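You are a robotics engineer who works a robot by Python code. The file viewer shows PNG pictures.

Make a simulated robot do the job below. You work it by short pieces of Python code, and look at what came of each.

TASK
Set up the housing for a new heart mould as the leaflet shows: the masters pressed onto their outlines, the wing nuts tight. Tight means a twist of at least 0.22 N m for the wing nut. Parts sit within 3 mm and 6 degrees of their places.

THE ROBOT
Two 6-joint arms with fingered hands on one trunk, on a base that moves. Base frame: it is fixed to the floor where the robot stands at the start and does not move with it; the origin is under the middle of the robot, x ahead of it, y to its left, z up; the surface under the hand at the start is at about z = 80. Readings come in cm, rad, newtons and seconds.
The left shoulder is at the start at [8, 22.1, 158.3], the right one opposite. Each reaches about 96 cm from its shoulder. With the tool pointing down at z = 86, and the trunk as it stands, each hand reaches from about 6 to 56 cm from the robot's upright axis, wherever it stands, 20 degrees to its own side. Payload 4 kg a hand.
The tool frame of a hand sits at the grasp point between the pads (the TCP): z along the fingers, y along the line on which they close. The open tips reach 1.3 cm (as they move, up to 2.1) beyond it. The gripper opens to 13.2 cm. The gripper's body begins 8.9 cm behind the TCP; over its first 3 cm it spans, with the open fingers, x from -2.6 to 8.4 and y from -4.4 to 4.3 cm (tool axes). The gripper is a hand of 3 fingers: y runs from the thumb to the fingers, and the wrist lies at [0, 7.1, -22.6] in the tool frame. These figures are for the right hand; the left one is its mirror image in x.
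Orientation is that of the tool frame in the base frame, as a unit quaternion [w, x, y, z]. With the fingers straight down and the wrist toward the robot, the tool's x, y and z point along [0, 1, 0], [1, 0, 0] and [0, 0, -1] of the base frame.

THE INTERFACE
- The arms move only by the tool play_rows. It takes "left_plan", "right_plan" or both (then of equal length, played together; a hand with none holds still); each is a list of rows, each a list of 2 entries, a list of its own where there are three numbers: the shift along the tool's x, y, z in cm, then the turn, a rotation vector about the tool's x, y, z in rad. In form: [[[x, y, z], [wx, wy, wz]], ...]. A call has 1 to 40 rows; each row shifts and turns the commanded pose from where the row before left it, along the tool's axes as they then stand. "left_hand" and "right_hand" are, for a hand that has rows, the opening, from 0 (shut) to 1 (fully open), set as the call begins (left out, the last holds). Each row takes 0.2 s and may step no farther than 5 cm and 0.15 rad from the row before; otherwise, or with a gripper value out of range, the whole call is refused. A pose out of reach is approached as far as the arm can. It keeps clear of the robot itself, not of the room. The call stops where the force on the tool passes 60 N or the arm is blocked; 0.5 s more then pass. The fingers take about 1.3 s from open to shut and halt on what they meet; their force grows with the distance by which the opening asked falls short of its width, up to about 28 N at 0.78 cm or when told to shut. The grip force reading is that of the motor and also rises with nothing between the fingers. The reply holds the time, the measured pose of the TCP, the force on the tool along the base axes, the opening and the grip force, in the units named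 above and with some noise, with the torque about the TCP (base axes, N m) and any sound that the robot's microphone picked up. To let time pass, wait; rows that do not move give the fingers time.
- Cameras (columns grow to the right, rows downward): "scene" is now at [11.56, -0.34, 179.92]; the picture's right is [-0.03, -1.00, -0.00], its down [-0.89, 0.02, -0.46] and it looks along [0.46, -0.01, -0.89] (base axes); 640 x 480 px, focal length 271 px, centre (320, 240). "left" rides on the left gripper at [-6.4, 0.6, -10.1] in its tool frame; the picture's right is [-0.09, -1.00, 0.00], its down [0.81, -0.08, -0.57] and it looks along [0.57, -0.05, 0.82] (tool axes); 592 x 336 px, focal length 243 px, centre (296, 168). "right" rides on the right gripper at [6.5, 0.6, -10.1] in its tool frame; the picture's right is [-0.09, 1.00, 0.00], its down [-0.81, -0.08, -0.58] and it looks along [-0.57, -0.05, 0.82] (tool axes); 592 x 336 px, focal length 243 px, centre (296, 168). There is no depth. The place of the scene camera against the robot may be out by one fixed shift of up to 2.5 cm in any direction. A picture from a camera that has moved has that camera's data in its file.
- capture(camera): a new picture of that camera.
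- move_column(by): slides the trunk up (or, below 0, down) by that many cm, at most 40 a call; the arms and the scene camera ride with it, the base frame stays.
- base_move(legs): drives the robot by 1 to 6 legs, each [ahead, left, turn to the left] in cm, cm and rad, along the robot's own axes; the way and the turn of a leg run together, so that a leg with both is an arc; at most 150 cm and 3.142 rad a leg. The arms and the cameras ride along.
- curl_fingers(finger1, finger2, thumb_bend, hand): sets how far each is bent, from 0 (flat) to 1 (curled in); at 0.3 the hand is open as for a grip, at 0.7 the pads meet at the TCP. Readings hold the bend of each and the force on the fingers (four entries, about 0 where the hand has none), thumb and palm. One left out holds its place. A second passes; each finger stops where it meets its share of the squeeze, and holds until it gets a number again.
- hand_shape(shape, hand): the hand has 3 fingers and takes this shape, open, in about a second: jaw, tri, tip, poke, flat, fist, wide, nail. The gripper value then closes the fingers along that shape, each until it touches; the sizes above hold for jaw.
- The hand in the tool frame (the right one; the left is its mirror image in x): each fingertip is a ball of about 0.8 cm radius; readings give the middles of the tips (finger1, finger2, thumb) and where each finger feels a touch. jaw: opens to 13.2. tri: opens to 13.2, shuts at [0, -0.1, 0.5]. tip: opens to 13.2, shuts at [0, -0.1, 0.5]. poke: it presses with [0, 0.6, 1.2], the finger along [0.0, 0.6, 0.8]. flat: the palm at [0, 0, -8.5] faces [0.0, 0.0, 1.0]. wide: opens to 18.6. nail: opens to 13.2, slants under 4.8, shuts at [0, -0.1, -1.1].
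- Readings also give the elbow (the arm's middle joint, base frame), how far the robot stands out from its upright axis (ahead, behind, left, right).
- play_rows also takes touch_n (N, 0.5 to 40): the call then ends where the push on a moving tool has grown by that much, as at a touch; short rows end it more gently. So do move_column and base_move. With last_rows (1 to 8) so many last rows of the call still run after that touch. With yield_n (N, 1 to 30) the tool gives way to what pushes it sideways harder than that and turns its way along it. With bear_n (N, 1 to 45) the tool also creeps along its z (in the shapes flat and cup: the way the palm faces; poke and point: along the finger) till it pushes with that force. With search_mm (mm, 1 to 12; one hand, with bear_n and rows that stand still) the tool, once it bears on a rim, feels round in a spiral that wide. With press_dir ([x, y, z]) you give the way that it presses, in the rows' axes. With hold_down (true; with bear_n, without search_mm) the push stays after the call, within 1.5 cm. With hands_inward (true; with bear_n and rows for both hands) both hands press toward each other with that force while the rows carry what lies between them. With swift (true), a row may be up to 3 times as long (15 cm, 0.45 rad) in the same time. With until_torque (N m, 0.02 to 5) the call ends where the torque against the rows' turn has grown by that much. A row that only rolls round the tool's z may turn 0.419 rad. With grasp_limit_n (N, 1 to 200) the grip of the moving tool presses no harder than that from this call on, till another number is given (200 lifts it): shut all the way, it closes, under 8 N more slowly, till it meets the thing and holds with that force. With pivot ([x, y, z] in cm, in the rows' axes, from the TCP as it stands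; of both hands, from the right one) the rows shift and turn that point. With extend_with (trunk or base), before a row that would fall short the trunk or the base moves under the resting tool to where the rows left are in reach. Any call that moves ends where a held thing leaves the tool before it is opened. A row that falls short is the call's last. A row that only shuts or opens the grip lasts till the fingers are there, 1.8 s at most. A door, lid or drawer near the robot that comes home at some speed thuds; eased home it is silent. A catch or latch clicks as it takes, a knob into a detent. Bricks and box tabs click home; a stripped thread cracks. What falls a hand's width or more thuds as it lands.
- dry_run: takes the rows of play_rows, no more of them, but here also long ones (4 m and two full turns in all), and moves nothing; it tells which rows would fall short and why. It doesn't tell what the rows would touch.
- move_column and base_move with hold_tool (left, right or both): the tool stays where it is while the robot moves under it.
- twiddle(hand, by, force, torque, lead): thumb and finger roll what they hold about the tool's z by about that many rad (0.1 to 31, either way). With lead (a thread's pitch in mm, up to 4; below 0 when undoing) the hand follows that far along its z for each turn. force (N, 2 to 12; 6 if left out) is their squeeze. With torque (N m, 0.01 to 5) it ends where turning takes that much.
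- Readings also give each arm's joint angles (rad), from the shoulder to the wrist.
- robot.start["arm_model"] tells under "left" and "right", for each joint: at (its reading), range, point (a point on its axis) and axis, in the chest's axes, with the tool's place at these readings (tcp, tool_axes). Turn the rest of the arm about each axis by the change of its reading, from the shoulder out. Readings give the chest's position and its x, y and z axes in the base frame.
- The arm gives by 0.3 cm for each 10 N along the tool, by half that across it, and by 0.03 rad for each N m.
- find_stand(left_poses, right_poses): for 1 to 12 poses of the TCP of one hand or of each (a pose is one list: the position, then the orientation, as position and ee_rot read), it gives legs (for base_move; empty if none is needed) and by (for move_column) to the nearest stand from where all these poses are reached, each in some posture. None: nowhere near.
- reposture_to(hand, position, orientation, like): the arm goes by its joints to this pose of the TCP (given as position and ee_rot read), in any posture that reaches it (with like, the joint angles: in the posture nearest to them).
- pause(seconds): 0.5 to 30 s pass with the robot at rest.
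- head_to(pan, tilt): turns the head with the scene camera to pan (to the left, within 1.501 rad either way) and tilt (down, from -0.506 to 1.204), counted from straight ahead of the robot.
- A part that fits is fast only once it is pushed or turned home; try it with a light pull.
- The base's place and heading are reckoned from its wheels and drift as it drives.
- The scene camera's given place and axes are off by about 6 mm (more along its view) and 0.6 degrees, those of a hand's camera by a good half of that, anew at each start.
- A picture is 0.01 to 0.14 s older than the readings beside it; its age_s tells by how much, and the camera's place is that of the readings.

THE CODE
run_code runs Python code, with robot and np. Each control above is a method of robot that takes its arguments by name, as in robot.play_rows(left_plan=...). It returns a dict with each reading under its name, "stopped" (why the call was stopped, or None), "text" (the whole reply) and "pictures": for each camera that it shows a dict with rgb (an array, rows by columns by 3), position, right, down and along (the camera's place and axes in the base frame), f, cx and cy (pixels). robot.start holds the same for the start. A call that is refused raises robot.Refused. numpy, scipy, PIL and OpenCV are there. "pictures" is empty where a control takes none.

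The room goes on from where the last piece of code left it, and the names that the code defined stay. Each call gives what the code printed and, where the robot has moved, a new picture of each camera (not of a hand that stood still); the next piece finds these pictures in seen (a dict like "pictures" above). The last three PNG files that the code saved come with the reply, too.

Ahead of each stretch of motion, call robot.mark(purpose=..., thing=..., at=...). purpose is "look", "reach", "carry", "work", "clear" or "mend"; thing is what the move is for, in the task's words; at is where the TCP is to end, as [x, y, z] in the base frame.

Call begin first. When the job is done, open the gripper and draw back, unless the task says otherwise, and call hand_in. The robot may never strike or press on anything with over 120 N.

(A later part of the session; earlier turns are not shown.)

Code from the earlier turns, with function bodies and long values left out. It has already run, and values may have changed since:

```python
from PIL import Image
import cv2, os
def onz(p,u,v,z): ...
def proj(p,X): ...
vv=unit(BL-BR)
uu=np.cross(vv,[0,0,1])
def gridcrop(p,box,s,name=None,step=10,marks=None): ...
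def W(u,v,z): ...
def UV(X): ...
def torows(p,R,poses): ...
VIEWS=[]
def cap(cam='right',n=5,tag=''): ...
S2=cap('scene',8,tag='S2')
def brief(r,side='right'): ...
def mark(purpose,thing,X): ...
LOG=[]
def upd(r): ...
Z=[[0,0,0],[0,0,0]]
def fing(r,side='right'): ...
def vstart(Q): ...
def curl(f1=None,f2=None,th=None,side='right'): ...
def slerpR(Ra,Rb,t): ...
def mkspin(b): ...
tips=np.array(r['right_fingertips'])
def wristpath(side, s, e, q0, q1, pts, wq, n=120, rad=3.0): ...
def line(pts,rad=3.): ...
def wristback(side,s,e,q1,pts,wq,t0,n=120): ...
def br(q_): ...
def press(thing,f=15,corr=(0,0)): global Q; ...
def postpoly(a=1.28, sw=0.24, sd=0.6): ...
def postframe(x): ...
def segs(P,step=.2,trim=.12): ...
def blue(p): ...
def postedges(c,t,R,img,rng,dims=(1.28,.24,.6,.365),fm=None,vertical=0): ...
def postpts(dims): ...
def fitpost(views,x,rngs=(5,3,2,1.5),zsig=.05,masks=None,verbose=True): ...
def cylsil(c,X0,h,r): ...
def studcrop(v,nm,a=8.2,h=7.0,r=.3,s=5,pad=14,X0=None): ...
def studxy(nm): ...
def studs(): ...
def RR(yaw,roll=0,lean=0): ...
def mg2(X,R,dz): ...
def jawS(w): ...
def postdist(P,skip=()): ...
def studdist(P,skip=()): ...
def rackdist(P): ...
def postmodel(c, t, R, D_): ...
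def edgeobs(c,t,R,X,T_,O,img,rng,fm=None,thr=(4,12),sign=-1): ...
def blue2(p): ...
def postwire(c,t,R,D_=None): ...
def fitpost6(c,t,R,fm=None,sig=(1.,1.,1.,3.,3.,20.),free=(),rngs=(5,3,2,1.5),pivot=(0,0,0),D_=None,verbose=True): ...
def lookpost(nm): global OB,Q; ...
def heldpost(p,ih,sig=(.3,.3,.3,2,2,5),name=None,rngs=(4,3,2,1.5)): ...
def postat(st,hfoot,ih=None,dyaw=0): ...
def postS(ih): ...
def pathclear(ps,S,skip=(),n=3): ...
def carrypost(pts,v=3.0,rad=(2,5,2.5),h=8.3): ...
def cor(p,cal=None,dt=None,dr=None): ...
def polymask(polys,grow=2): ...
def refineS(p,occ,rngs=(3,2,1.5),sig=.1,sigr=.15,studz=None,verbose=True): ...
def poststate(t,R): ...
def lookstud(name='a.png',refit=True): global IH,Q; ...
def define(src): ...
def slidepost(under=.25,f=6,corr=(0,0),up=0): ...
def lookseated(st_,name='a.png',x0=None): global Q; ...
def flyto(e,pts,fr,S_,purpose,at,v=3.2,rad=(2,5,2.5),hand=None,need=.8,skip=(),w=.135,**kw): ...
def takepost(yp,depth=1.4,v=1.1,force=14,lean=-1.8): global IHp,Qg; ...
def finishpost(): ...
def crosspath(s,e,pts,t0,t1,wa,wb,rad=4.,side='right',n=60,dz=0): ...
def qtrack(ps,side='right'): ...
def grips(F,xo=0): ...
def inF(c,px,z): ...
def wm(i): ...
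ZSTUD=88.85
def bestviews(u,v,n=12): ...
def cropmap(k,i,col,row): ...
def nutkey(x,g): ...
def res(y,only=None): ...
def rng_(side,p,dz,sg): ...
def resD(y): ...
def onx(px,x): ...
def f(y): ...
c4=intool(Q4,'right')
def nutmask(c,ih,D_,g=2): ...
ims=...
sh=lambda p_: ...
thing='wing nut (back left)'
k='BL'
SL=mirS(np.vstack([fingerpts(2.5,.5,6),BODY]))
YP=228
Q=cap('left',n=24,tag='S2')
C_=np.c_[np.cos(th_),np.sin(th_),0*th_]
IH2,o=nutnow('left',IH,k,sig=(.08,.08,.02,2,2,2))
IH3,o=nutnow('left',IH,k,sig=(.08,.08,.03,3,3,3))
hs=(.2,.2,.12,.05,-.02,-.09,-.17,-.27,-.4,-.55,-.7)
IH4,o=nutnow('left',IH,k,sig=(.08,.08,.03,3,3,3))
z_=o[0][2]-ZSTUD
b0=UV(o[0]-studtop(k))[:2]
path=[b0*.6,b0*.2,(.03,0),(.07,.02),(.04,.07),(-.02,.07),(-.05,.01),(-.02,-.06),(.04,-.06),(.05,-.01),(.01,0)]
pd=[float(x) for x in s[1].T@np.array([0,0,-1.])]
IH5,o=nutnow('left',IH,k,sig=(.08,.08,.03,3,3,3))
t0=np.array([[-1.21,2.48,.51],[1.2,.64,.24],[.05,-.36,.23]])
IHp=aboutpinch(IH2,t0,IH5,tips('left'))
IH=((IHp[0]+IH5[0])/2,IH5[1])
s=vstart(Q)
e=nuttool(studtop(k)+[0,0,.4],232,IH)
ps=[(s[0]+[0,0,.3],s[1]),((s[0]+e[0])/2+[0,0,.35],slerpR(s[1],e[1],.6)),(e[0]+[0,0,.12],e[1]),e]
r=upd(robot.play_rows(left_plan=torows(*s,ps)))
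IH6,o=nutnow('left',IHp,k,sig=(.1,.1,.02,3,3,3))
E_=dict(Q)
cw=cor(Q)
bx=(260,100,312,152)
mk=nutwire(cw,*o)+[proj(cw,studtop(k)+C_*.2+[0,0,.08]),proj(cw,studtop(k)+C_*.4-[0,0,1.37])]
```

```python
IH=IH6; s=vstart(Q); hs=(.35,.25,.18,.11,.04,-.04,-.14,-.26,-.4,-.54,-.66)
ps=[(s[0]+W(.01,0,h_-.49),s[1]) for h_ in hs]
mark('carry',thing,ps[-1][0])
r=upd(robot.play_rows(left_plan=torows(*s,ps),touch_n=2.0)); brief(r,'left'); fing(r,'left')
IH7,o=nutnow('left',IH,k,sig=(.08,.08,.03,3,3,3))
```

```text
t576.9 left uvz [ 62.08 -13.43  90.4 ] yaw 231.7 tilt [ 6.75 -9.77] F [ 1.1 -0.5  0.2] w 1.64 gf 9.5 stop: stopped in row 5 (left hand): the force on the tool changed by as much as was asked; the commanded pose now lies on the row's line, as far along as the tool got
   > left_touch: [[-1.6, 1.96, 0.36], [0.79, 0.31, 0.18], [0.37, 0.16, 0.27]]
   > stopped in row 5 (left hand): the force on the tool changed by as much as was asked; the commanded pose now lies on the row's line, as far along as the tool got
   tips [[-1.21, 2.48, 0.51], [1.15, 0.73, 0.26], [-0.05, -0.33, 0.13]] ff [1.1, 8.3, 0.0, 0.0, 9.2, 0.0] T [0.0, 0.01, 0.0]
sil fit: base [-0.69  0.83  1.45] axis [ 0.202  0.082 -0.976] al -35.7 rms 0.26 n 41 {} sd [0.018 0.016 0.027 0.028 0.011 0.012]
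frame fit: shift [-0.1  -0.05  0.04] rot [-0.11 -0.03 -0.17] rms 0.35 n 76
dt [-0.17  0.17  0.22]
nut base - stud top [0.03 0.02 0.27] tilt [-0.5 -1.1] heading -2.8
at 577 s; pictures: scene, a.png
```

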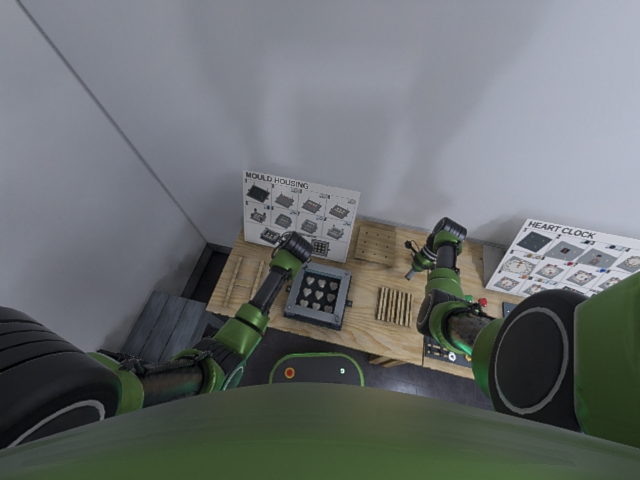

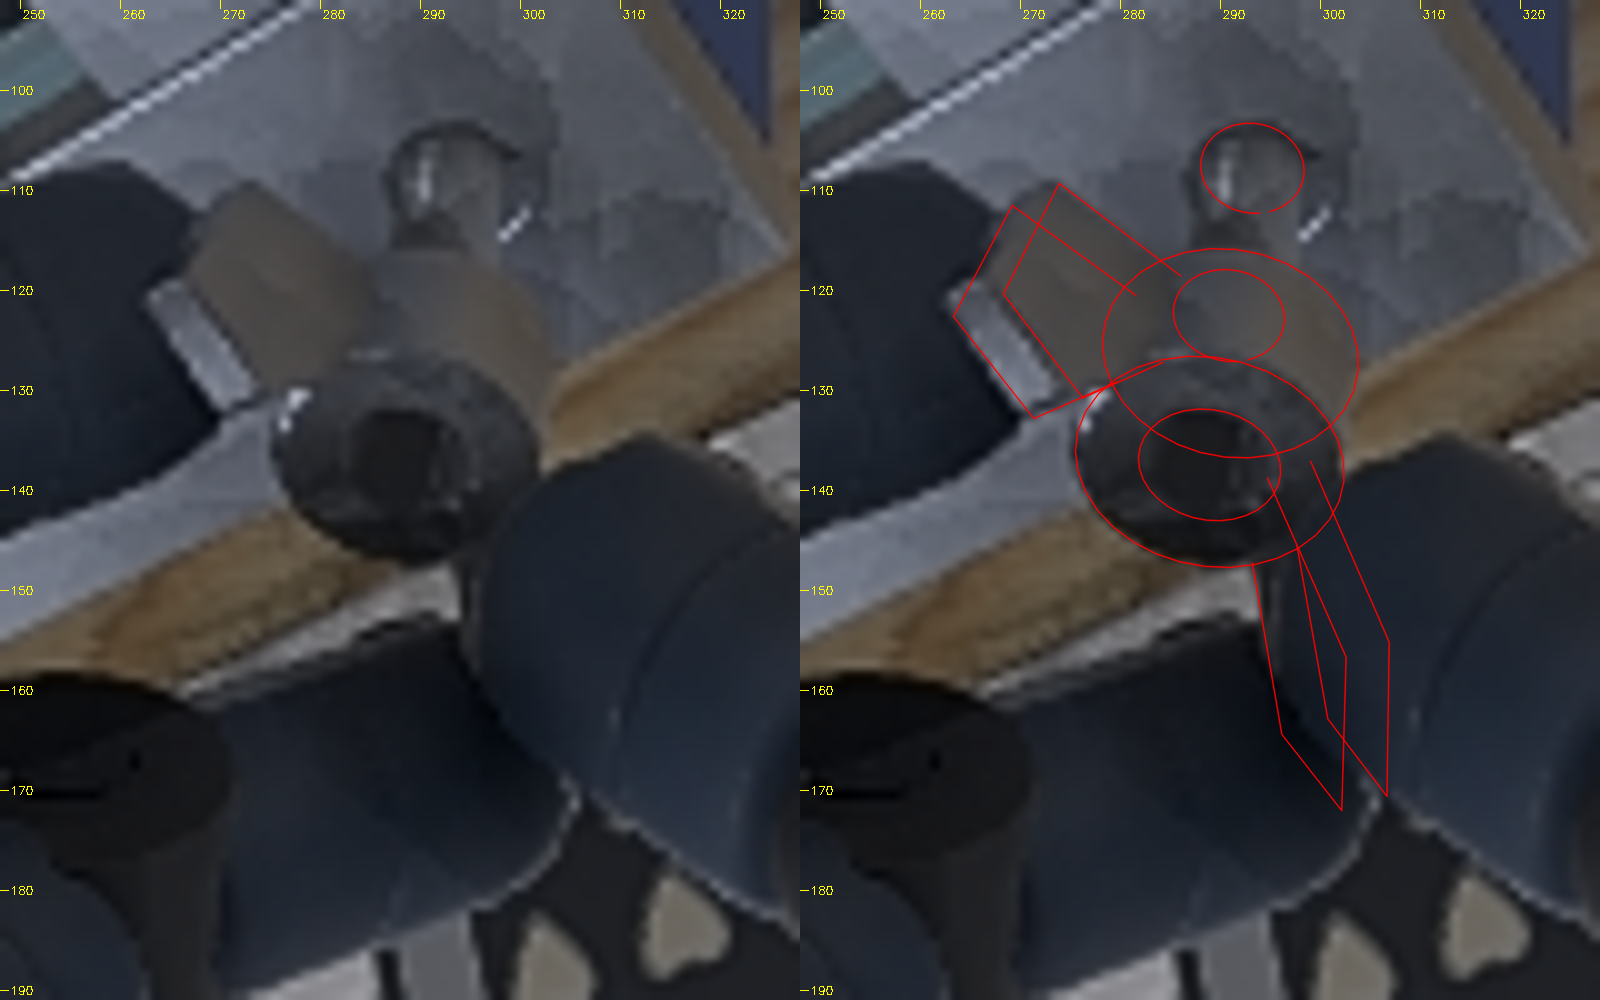

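```python
IH=IH7; s=vstart(Q); ps=turnposes(s,o[0],-26,-.15,7,dxy=W(-.05,0,0),lead=3)
print(qtrack(ps,'left')[:,7].round(2))
mark('work',thing,ps[-1][0])
r=upd(robot.play_rows(left_plan=torows(*s,ps)+[Z]*3,touch_n=4)); brief(r,'left'); fing(r,'left')
IH8,o=nutnow('left',IH,k,sig=(.08,.08,.03,3,3,3))
```

```text
[0.96 1.   0.96 0.88 0.79 0.7  0.6 ]
t579.1 left uvz [ 62.16 -13.91  90.3 ] yaw 205.6 tilt [  1.89 -11.69] F [0.  0.4 2.7] w 1.64 gf 10.2 stop: None
   > left_mean force: [-0.25, -0.44, 1.38]
   > left_touch: [[-1.59, 2.0, 0.48], [0.78, 0.32, 0.18], [0.37, 0.16, 0.32]]
   > right_mean force: [0.22, 0.14, 0.33]
   tips [[-1.17, 2.54, 0.55], [1.15, 0.73, 0.26], [-0.05, -0.33, 0.13]] ff [1.2, 8.6, 0.0, 0.0, 9.7, 0.0] T [0.02, 0.01, 0.01]
sil fit: base [-0.71  0.9   1.43] axis [ 0.256  0.069 -0.964] al -35.4 rms 0.19 n 49 {} sd [0.017 0.016 0.025 0.018 0.01  0.012]
frame fit: shift [ 0.03 -0.05  0.01] rot [-0.14 -0.   -0.41] rms 0.40 n 119
dt [-0.2   0.22  0.22]
nut base - stud top [-0.11  0.01  0.18] tilt [ 1.  -3.4] heading -29.7
at 579 s; pictures: scene, left, a.png
```

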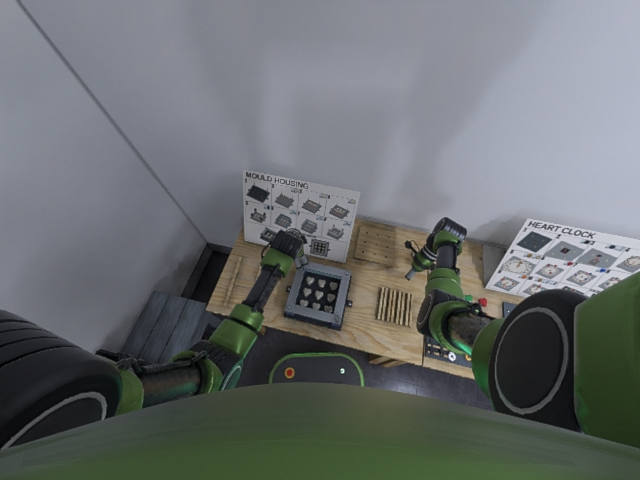

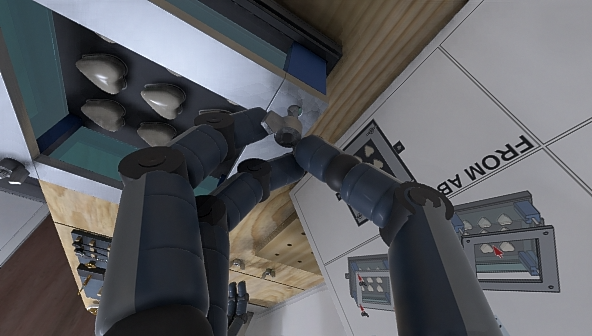

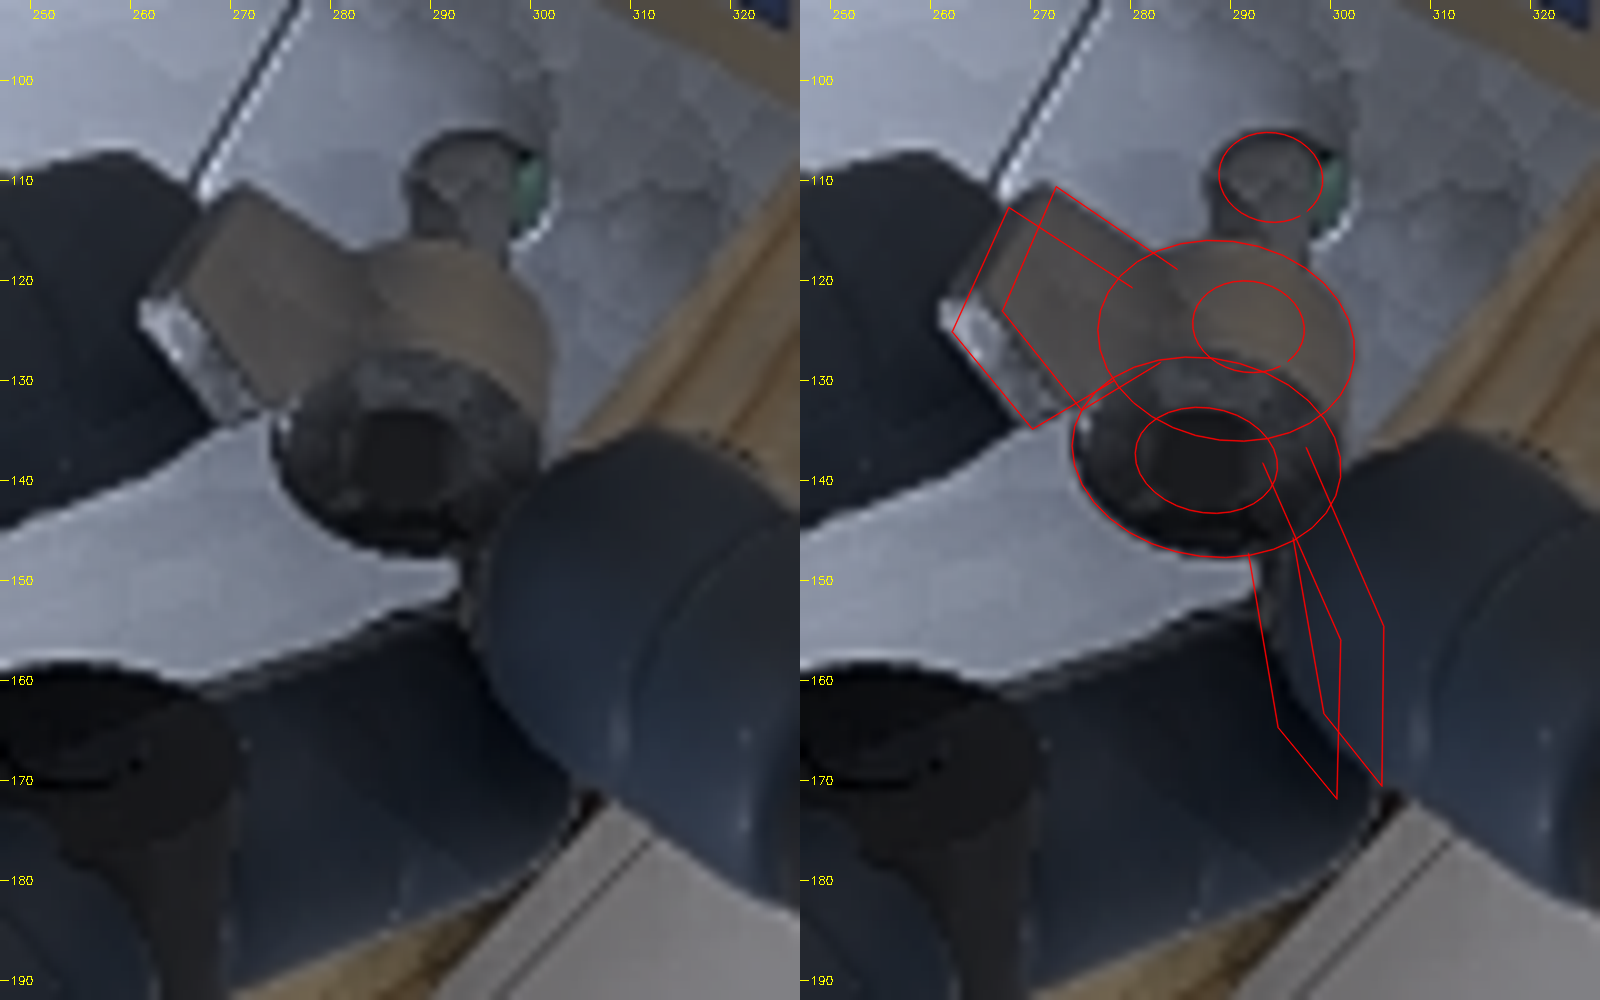

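```python
IH=IH8; s=vstart(Q); e=nuttool(studtop(k)+W(-.02,.02,.36),226,IH)
mark('mend',thing,e[0])
ps=[(s[0]+[0,0,.25],s[1])]+[nuttool(studtop(k)+W(-.02,.02,h_),y_,IH) for h_,y_ in ((.5,212),(.55,219),(.5,226))]+[e]
r=upd(robot.play_rows(left_plan=torows(*s,ps),grasp_limit_n=200)); brief(r,'left')
r=curl(f1=.609,f2=.741,th=.744,side='left')
IH9,o=nutnow('left',IH,k,sig=(.1,.1,.03,3,3,3)); print(aboutpinch(IH2,t0,IH9,tips('left'))[0].round(2))
```

```text
t580.7 left uvz [ 61.97 -13.42  90.55] yaw 225.3 tilt [  7.65 -13.02] F [ 1.  -0.3 -1. ] w 1.85 gf 11.7 stop: None
   > left_touch: [[-1.58, 2.08, 0.35], [0.75, 0.06, 0.11], [0.45, -0.05, 0.2]]
t581.6 left uvz [ 61.97 -13.43  90.55] yaw 225.3 tilt [  7.63 -13.03] F [ 0.1 -0.2  0.8] w 2.36 gf 7.0 stop: None
   > left_mean force: [-0.15, 0.1, -0.11]
   > left_touch: [-, [0.69, -0.7, 0.48], [0.49, -0.93, 0.42]]
   > right_mean force: [0.24, -0.11, -0.21]
   tips [[-1.21, 2.25, 0.49], [1.3, -0.35, -0.12], [-0.05, -1.38, 0.47]] ff [0.0, 7.2, 0.0, 0.0, 7.2, 0.1] T [0.03, 0.0, 0.0]
   bend [0.61, 0.76, 0.68]
sil fit: base [-0.66  0.95  1.45] axis [ 0.242  0.01  -0.97 ] al -37.0 rms 0.48 n 21 {} sd [0.034 0.035 0.029 0.041 0.046 0.038]
frame fit: shift [-0.01  0.06 -0.02] rot [-0.15  0.01 -0.08] rms 0.39 n 83
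dt [-0.18  0.16  0.23]
nut base - stud top [-0.14 -0.06  0.43] tilt [1.9 3. ] heading -8.6
[-0.73 -0.17  1.31]
at 582 s; pictures: scene, left, a.png
```

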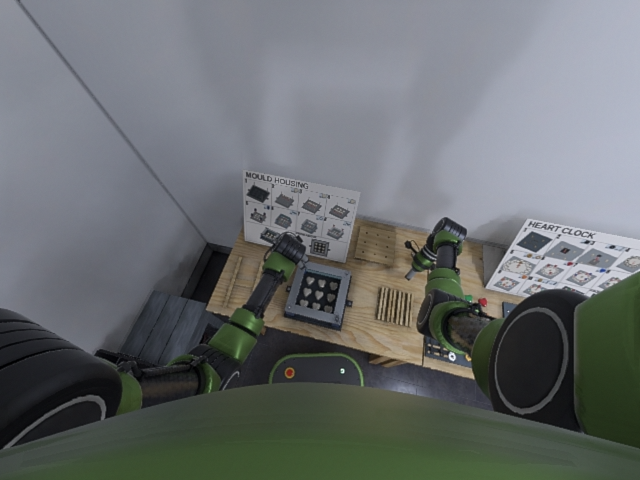

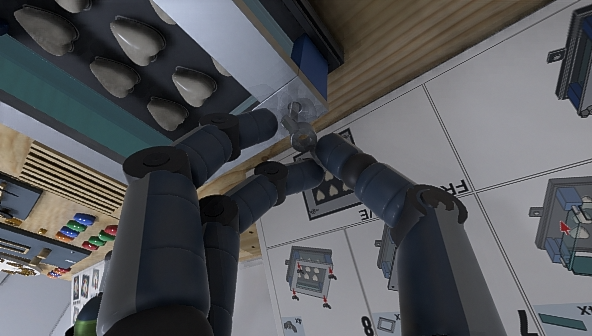

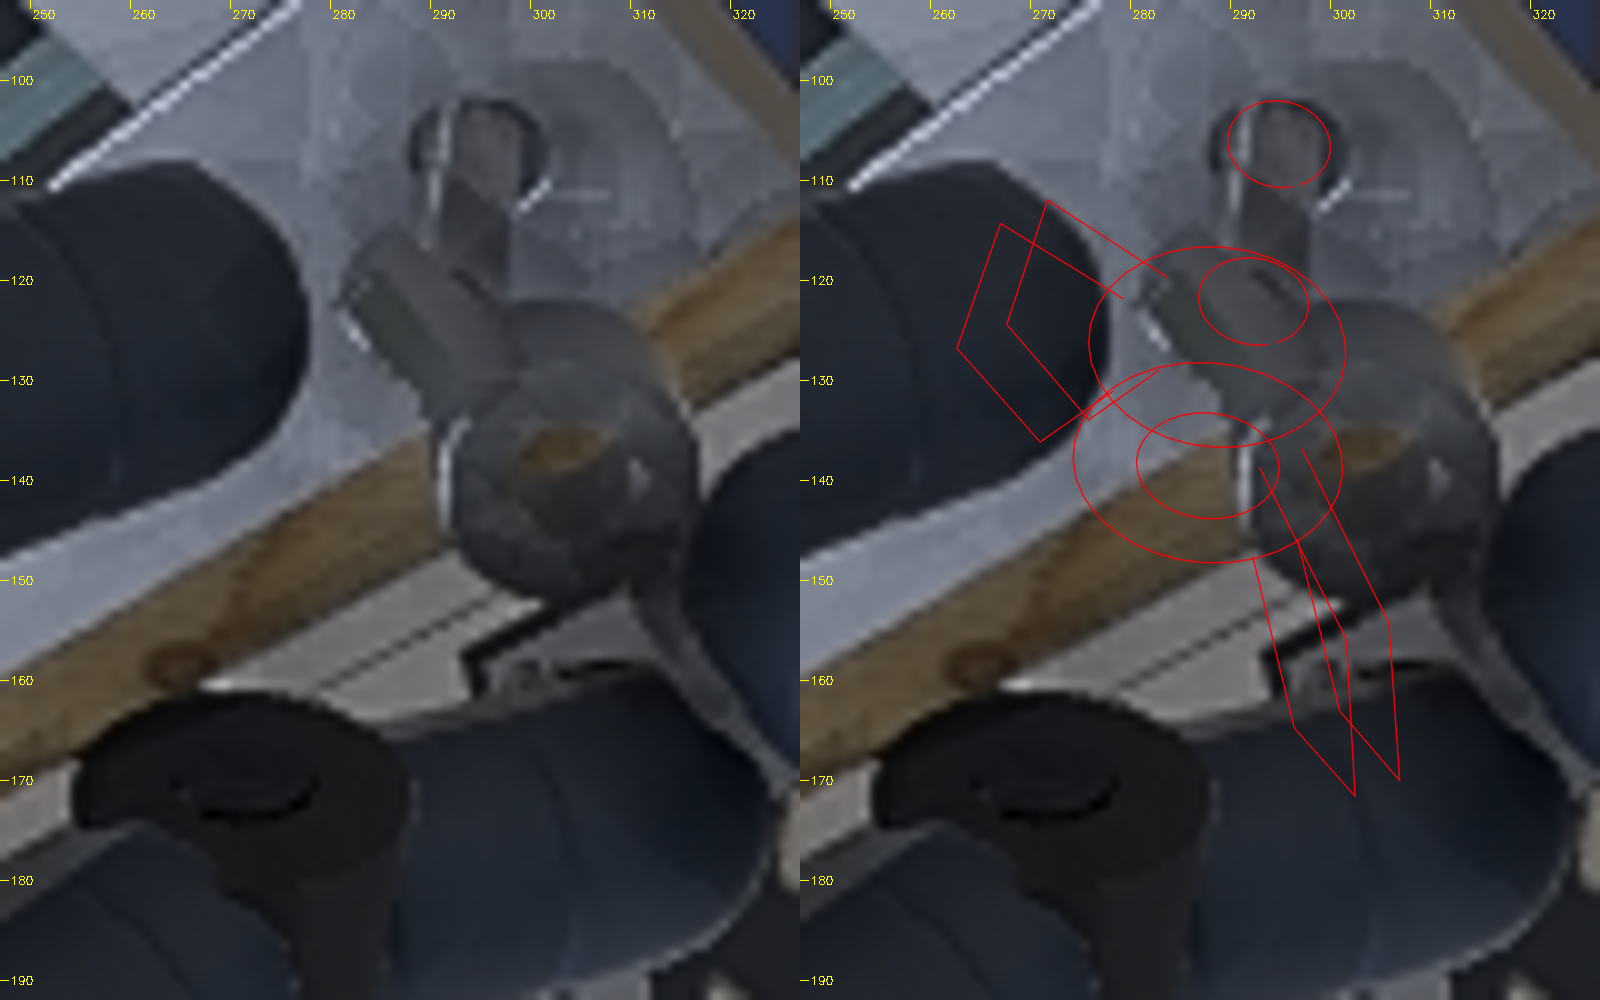

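```python
r=upd(robot.pause(seconds=.6)); brief(r,'left'); fing(r,'left'); print(r['left_bend'])
dt=Q['dt']; Q=cap('left',n=10,tag='S3'); Q['dt']=dt
Image.fromarray(gridcrop(Q,(255,95,355,195),9,None)).save('a.png')
for L in LOG[-12:]: print(L['t'],L['left_bend'],L['left_fingertips'],L['left_finger forces'],L['left_finger_force'])
```

```text
t582.2 left uvz [ 61.97 -13.42  90.55] yaw 225.3 tilt [  7.63 -13.03] F [-0.9 -0.5 -0.7] w 2.38 gf 7.1 stop: None
   > left_mean force: [0.2, 0.2, 0.05]
   > left_touch: [-, [0.62, -0.67, 0.51], [0.44, -0.91, 0.32]]
   > right_mean force: [0.02, -0.4, -0.08]
   tips [[-1.21, 2.25, 0.49], [1.3, -0.35, -0.12], [-0.05, -1.38, 0.47]] ff [0.0, 7.2, 0.0, 0.0, 7.1, 0.1] T [-0.01, -0.01, 0.04]
[0.61, 0.76, 0.68]
564.2 [0.6, 0.72, 0.73] [[-1.21, 2.48, 0.51], [1.2, 0.64, 0.24], [0.03, -0.53, 0.18]] [0.9, 7.2, 0.0, 0.0, 8.0, 0.0] 7.7
567.1 [0.6, 0.71, 0.73] [[-1.21, 2.48, 0.51], [1.2, 0.64, 0.24], [0.05, -0.36, 0.23]] [1.0, 7.3, 0.0, 0.1, 8.4, 0.0] 8.6
568.3 [0.6, 0.71, 0.73] [[-1.21, 2.48, 0.51], [1.2, 0.64, 0.24], [0.05, -0.36, 0.23]] [1.0, 7.5, 0.1, 0.0, 8.4, 0.0] 8.0
569.7 [0.59, 0.71, 0.73] [[-1.21, 2.48, 0.51], [1.2, 0.64, 0.24], [0.05, -0.36, 0.23]] [1.0, 7.6, 0.0, 0.0, 8.6, 0.0] 8.6
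571.6 [0.59, 0.71, 0.74] [[-1.21, 2.48, 0.51], [1.2, 0.64, 0.24], [0.05, -0.36, 0.23]] [0.8, 7.9, 0.0, 0.0, 9.5, 0.1] 9.6
574.0 [0.59, 0.71, 0.74] [[-1.21, 2.48, 0.51], [1.15, 0.73, 0.26], [0.01, -0.28, 0.19]] [0.6, 8.2, 0.1, 0.0, 10.1, 0.0] 9.7
575.4 [0.59, 0.71, 0.74] [[-1.21, 2.48, 0.51], [1.15, 0.73, 0.26], [0.01, -0.28, 0.19]] [1.1, 8.0, 0.0, 0.1, 9.2, 0.1] 9.1
576.9 [0.59, 0.71, 0.74] [[-1.21, 2.48, 0.51], [1.15, 0.73, 0.26], [-0.05, -0.33, 0.13]] [1.1, 8.3, 0.0, 0.0, 9.2, 0.0] 9.5
579.1 [0.59, 0.71, 0.74] [[-1.17, 2.54, 0.55], [1.15, 0.73, 0.26], [-0.05, -0.33, 0.13]] [1.2, 8.6, 0.0, 0.0, 9.7, 0.0] 10.2
580.7 [0.59, 0.72, 0.75] [[-1.14, 2.71, 0.52], [1.21, 0.52, 0.16], [0.0, -0.48, 0.08]] [1.2, 10.1, 0.0, 0.1, 11.3, 0.1] 11.7
581.6 [0.61, 0.76, 0.68] [[-1.21, 2.25, 0.49], [1.3, -0.35, -0.12], [-0.05, -1.38, 0.47]] [0.0, 7.2, 0.0, 0.0, 7.2, 0.1] 7.0
582.2 [0.61, 0.76, 0.68] [[-1.21, 2.25, 0.49], [1.3, -0.35, -0.12], [-0.05, -1.38, 0.47]] [0.0, 7.2, 0.0, 0.0, 7.1, 0.1] 7.1
at 582 s; pictures: scene, a.png
```

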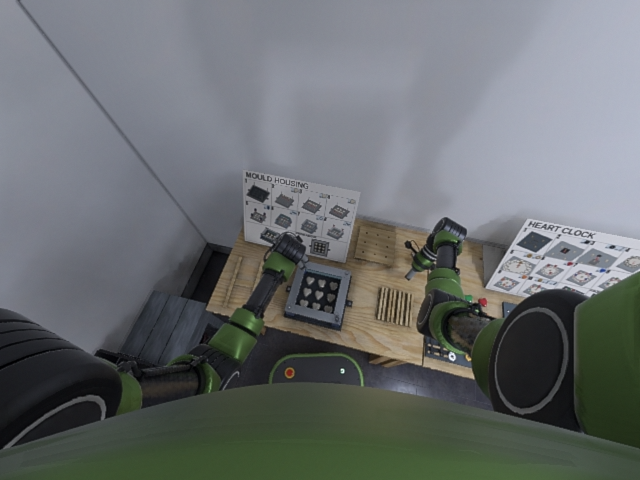

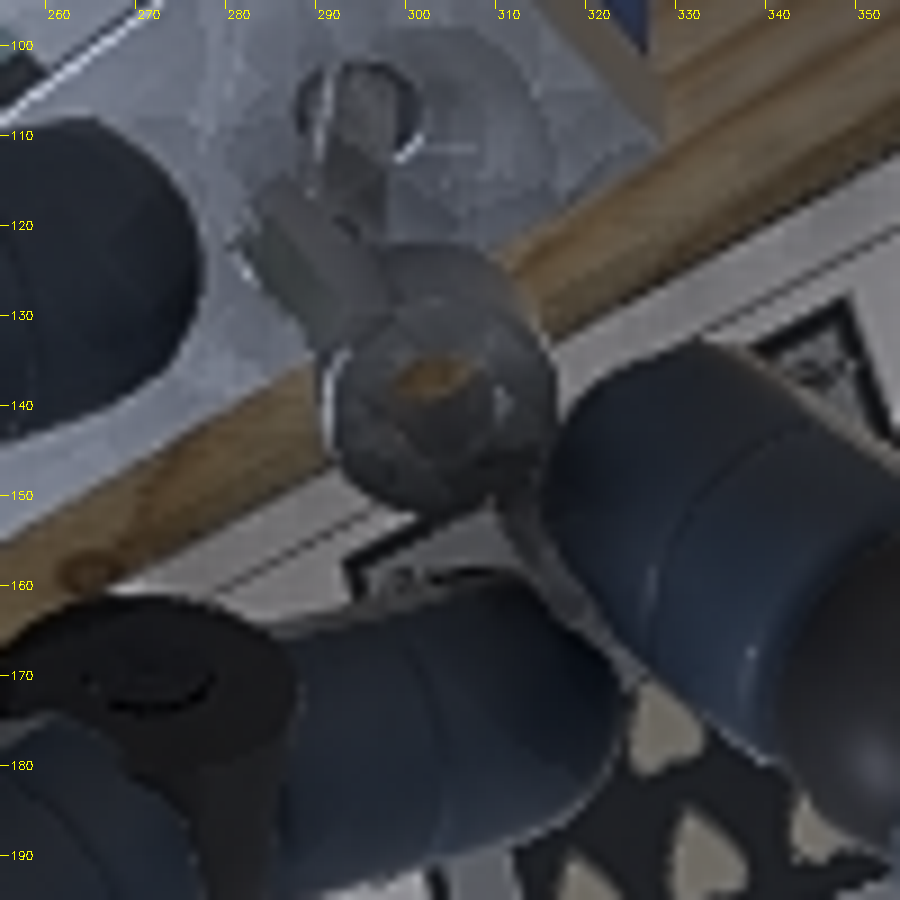

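```python
c=intool(Q,'left'); fm=ownmask('left',0)
ih=ihnom(-1,(-.3,0.0,1.6),(.05,-.04,-1),al=40)
for _ in range(2): ih,D1,E=fitnutsil(c,ih,fm,sig=(.3,.3,.1,8,8,8),rngs=(4,3,2,1.5))
print('tips in nut',((tips('left')-ih[0])@ih[1]).round(2).tolist())
E_=dict(Q); E_['rgb']=np.clip((Q['rgb'].astype(float)-30)*2,0,255).astype(np.uint8)
bx=(265,105,335,180); Image.fromarray(np.hstack([gridcrop(E_,bx,11,None),gridcrop(E_,bx,11,None,marks=nutwire(c,*ih))])).save('a.png')
```

```text
sil fit: base [-0.24  0.16  1.67] axis [-0.033 -0.084 -0.996] al -41.6 rms 0.36 n 70 {} sd [0.03  0.019 0.058 0.013 0.013 0.01 ]
sil fit: base [-0.23  0.17  1.68] axis [-0.045 -0.092 -0.995] al -41.9 rms 0.34 n 68 {} sd [0.027 0.015 0.059 0.012 0.012 0.01 ]
tips in nut [[-2.15, -1.01, 1.03], [1.44, -0.82, 1.77], [1.14, 0.9, 1.33]]
at 582 s; pictures: a.png
```

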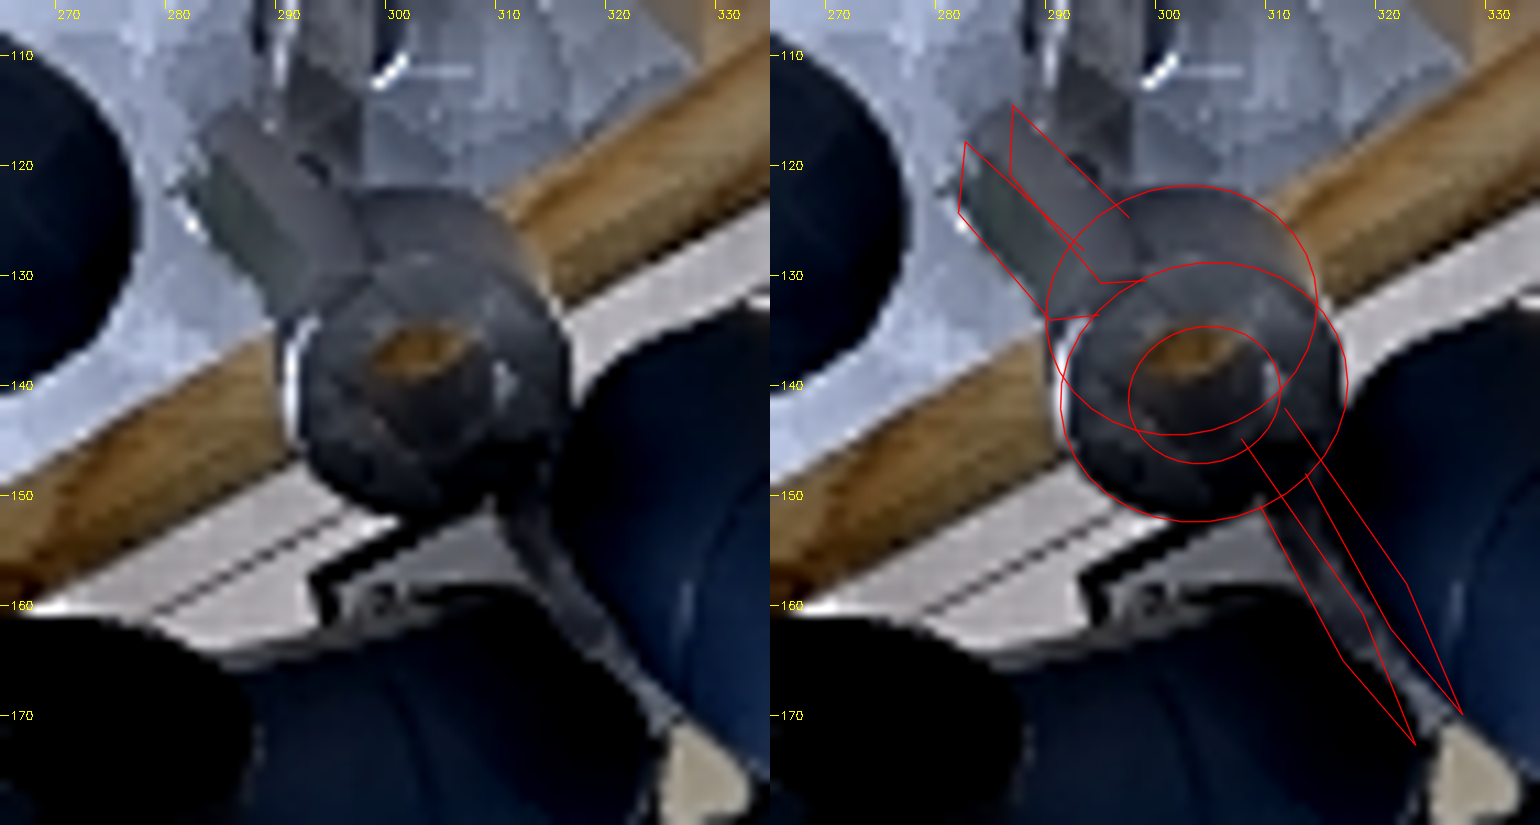

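```python
IH=ih; s=vstart(Q); e=nuttool(studtop(k)+[0,0,2.3],228,IH); print('tilt',np.degrees([e[1][:,2]@uu,e[1][:,2]@vv]).round(1))
sh_=lambda p_:(p_[0]+p_[1]@IH[0],p_[1]); a_,b_=sh_(s),sh_(e); ps=[]
for t_,u_ in ((.25,.05),(.55,.28),(.8,.55),(.95,.82),(1,1)):
    R=slerpR(s[1],e[1],u_); ps.append((a_[0]*(1-t_)+b_[0]*t_-R@IH[0],R))
print(pathclear(ps,SL),qtrack(ps,'left')[:,7].round(2))
r=upd(robot.play_rows(left_plan=torows(*s,ps))); brief(r,'left'); fing(r,'left')
IH10,o=nutnow('left',IH,k,sig=(.15,.15,.06,3,3,3))
dt=Q['dt']; Q=cap('left',n=24,tag='S4'); Q['dt']=dt; cw=cor(Q)
x,y=proj(cw,studtop(k)-[0,0,.6]).astype(int); bx=(x-16,y-16,x+16,y+16); a=Q['rgb'][bx[1]:bx[3],bx[0]:bx[2]].astype(float); lo,hi=np.percentile(a,[2,98])
E_=dict(Q); E_['rgb']=np.clip((Q['rgb'].astype(float)-lo)*255/(hi-lo),0,255).astype(np.uint8)
mk=[proj(cw,studtop(k)+C_*.2+[0,0,.1]),proj(cw,studtop(k)+C_*.3-[0,0,.25]),proj(cw,studtop(k)+C_*.41-[0,0,1.37])]
Image.fromarray(np.hstack([gridcrop(E_,bx,24,None),gridcrop(E_,bx,24,None,marks=mk)])).save('b.png')
```

```text
tilt [1.6 5.7]
[ 1.5  3.4 10.3 27.5] [1.01 0.92 0.84 0.76 0.71]
t583.8 left uvz [ 61.47 -14.16  92.44] yaw 228.2 tilt [1.49 5.7 ] F [-0.  -0.4  0. ] w 2.38 gf 8.2 stop: None
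   > left_touch: [-, [0.68, -0.72, 0.55], [0.55, -0.84, 0.56]]
   tips [[-1.21, 2.25, 0.49], [1.3, -0.35, -0.12], [-0.05, -1.38, 0.47]] ff [0.0, 7.7, 0.0, 0.0, 7.9, 0.0] T [0.03, -0.02, 0.0]
sil fit: base [-0.23  0.18  1.66] axis [-0.076 -0.086 -0.993] al -44.0 rms 0.30 n 60 {} sd [0.025 0.012 0.048 0.014 0.013 0.012]
frame fit: shift [-0.06  0.1   0.03] rot [ 0.1  -0.01 -0.26] rms 0.38 n 70
dt [-0.12  0.05  0.2 ]
nut base - stud top [ 0.1  -0.17  2.13] tilt [-1.5  0.9] heading 2.3
at 584 s; pictures: scene, left, a.png, b.png
```

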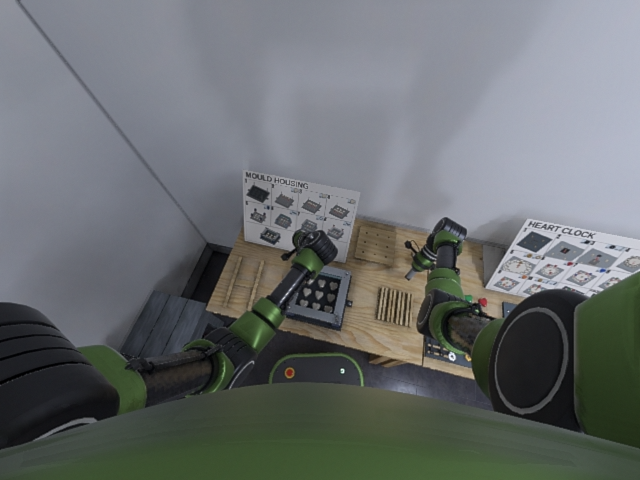

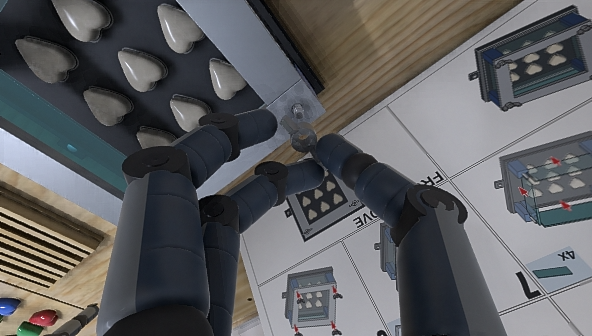

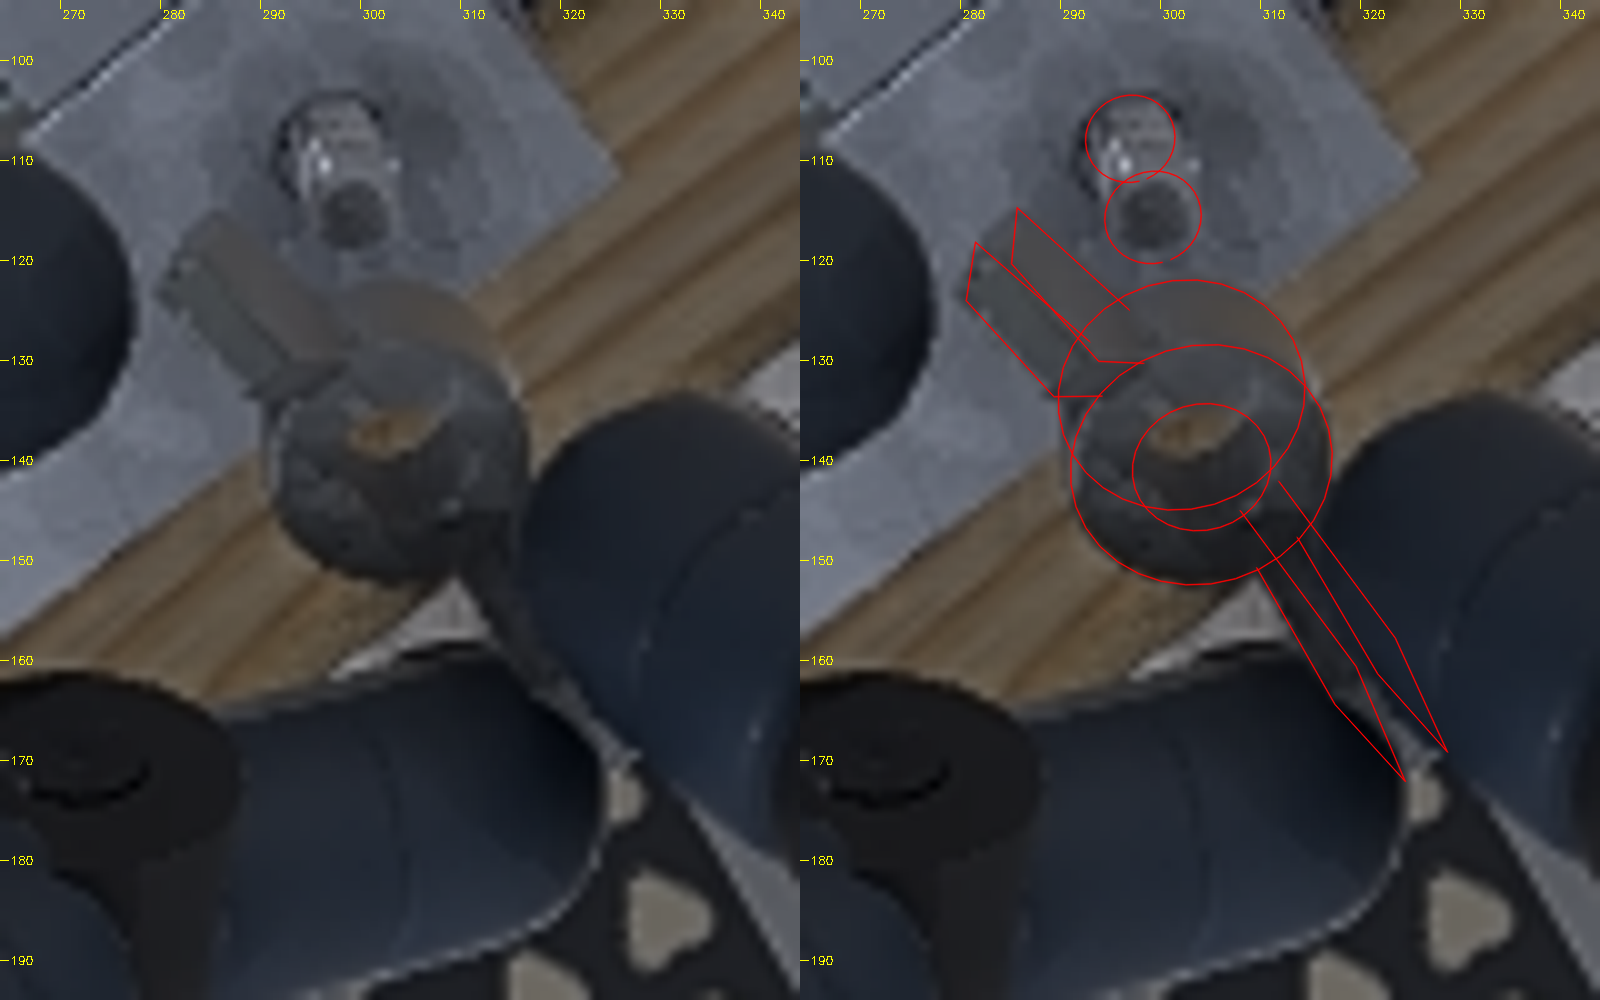

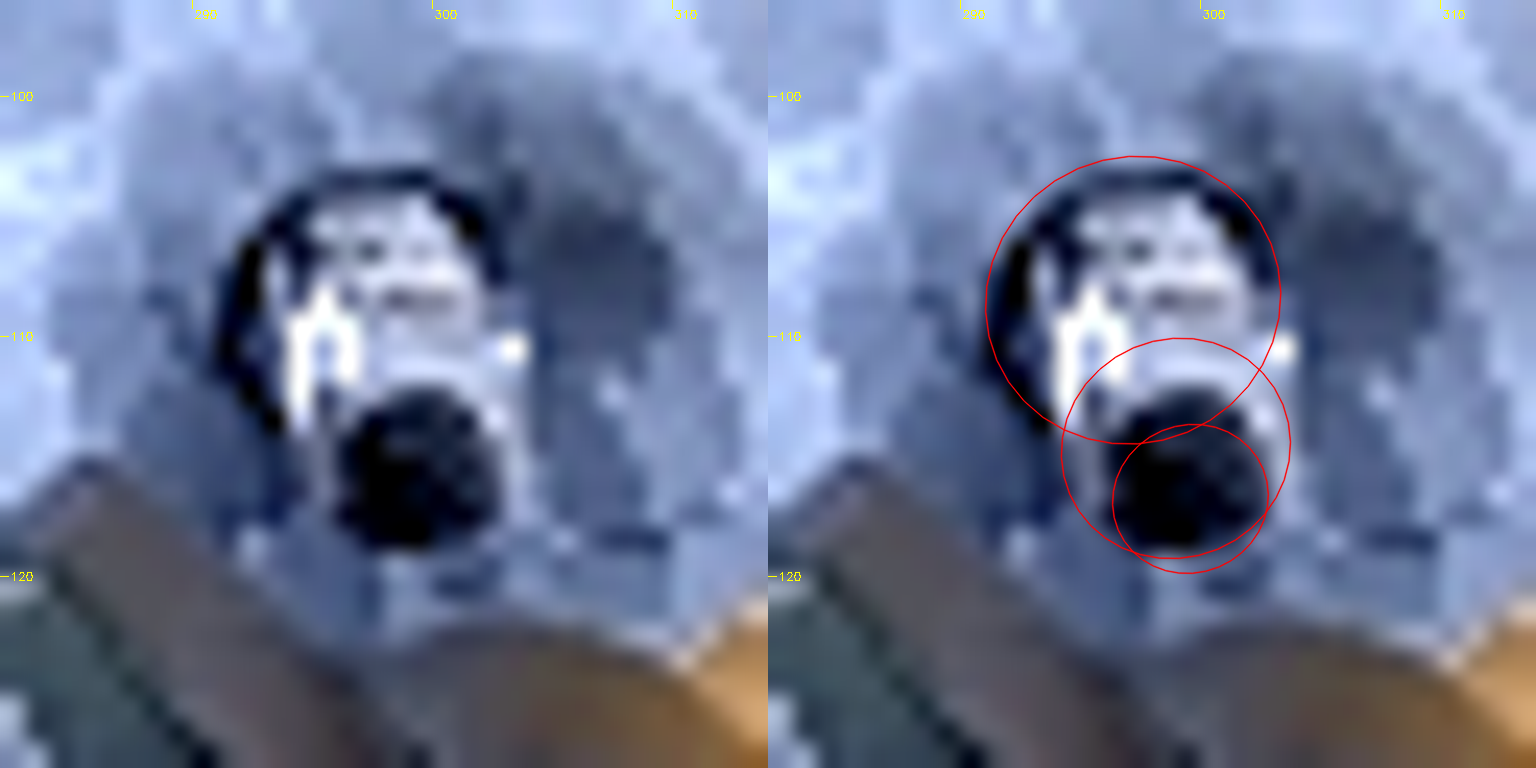

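```python
S2=[v for v in VIEWS if v.get('tag')=='S2'][0]; c2=cor(S2); c4=cor(Q)
for h_ in (-.3,-.2,-.1,0,.1,.2):
    print(h_,(UV(onz(c2,297.2,116.0,ZSTUD+h_)-studtop(k))[:2]).round(3),(UV(onz(c4,299.4,115.5,ZSTUD+h_)-studtop(k))[:2]).round(3))
# far views of all studs against the frame, from pictures already taken
print([(v['tag'],v['cam']) for v in VIEWS[-45:]])
ims=[]
for v in VIEWS[-45:]:
    if v['cam']=='scene' or 'dt' not in v: continue
    c_=cor(v)
    for kk in ('BL','BR','FL'):
        X=studtop(kk); d_=X-c_['position']
        if d_@c_['along']<3: continue
        x,y=proj(c_,X-[0,0,.6])
        if 16<x<576 and 16<y<320 and np.linalg.norm(d_)<26 and not(kk=='BL' and v['cam']=='left'):
            bx=(int(x)-14,int(y)-14,int(x)+14,int(y)+14); mk=[proj(c_,X+C_*.2+[0,0,.1]),proj(c_,X+C_*.41-[0,0,1.37])]; im=gridcrop(v,bx,11,None,marks=mk); cv2.putText(im,kk+v['tag'],(5,300),0,.6,(255,255,0),1); ims.append(im)
print(len(ims)); ims=ims[:15]; ims+=[ims[0]*0]*(-len(ims)%5); Image.fromarray(np.vstack([np.hstack(ims[i:i+5]) for i in range(0,len(ims),5)])).save('a.png')
```

```text
Traceback (most recent call last):
  File "code358", line 1, in <module>
    S2=[v for v in VIEWS if v.get('tag')=='S2'][0]; c2=cor(S2); c4=cor(Q)
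                                                       ~~~^^^^
  File "code201", line 5, in cor
    t,R=toolof(p,side); p['t0']=(t+p['tool'][0])/2; p['R']=R
        ~~~~~~^^^^^^^^
  File "code20", line 8, in toolof
    R=camR(p)@TCR[side].T; return np.array(p['position'])-R@TCP_[side],R
              ~~~^^^^^^
KeyError: 'scene'
at 584 s; pictures: none, as the robot has not moved
```

```python
S2=[v for v in VIEWS if v.get('tag')=='S2'][-1]; c2=cor(S2); c4=cor(Q)
for h_ in (-.3,-.2,-.1,0,.1,.2):
    print(h_,(UV(onz(c2,297.2,116.0,ZSTUD+h_)-studtop(k))[:2]).round(3),(UV(onz(c4,299.4,115.5,ZSTUD+h_)-studtop(k))[:2]).round(3))
ims=[]
for v in VIEWS[-48:]:
    if v['cam']=='scene' or 'dt' not in v: continue
    c_=cor(v)
    for kk in ('BL','BR','FL'):
        X=studtop(kk); d_=X-c_['position']
        if d_@c_['along']<3: continue
        x,y=proj(c_,X-[0,0,.6])
        if 16<x<576 and 16<y<320 and np.linalg.norm(d_)<26 and not(kk=='BL' and v['cam']=='left'):
            bx=(int(x)-14,int(y)-14,int(x)+14,int(y)+14); mk=[proj(c_,X+C_*.2+[0,0,.1]),proj(c_,X+C_*.41-[0,0,1.37])]; im=gridcrop(v,bx,11,None,marks=mk); cv2.putText(im,kk+v['tag'],(5,300),0,.6,(255,255,0),1); ims.append(im)
print(len(ims)); ims=ims[:20]; ims+=[ims[0]*0]*(-len(ims)%5); Image.fromarray(np.vstack([np.hstack(ims[i:i+5]) for i in range(0,len(ims),5)])).save('a.png')
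```

```text
-0.3 [-0.021 -0.086] [ 0.075 -0.017]
-0.2 [-0.045 -0.048] [ 0.037 -0.003]
-0.1 [-0.07 -0.01] [-0.     0.011]
0 [-0.095  0.028] [-0.038  0.025]
0.1 [-0.119  0.066] [-0.076  0.04 ]
0.2 [-0.144  0.104] [-0.114  0.054]
18
at 584 s; pictures: a.png
```

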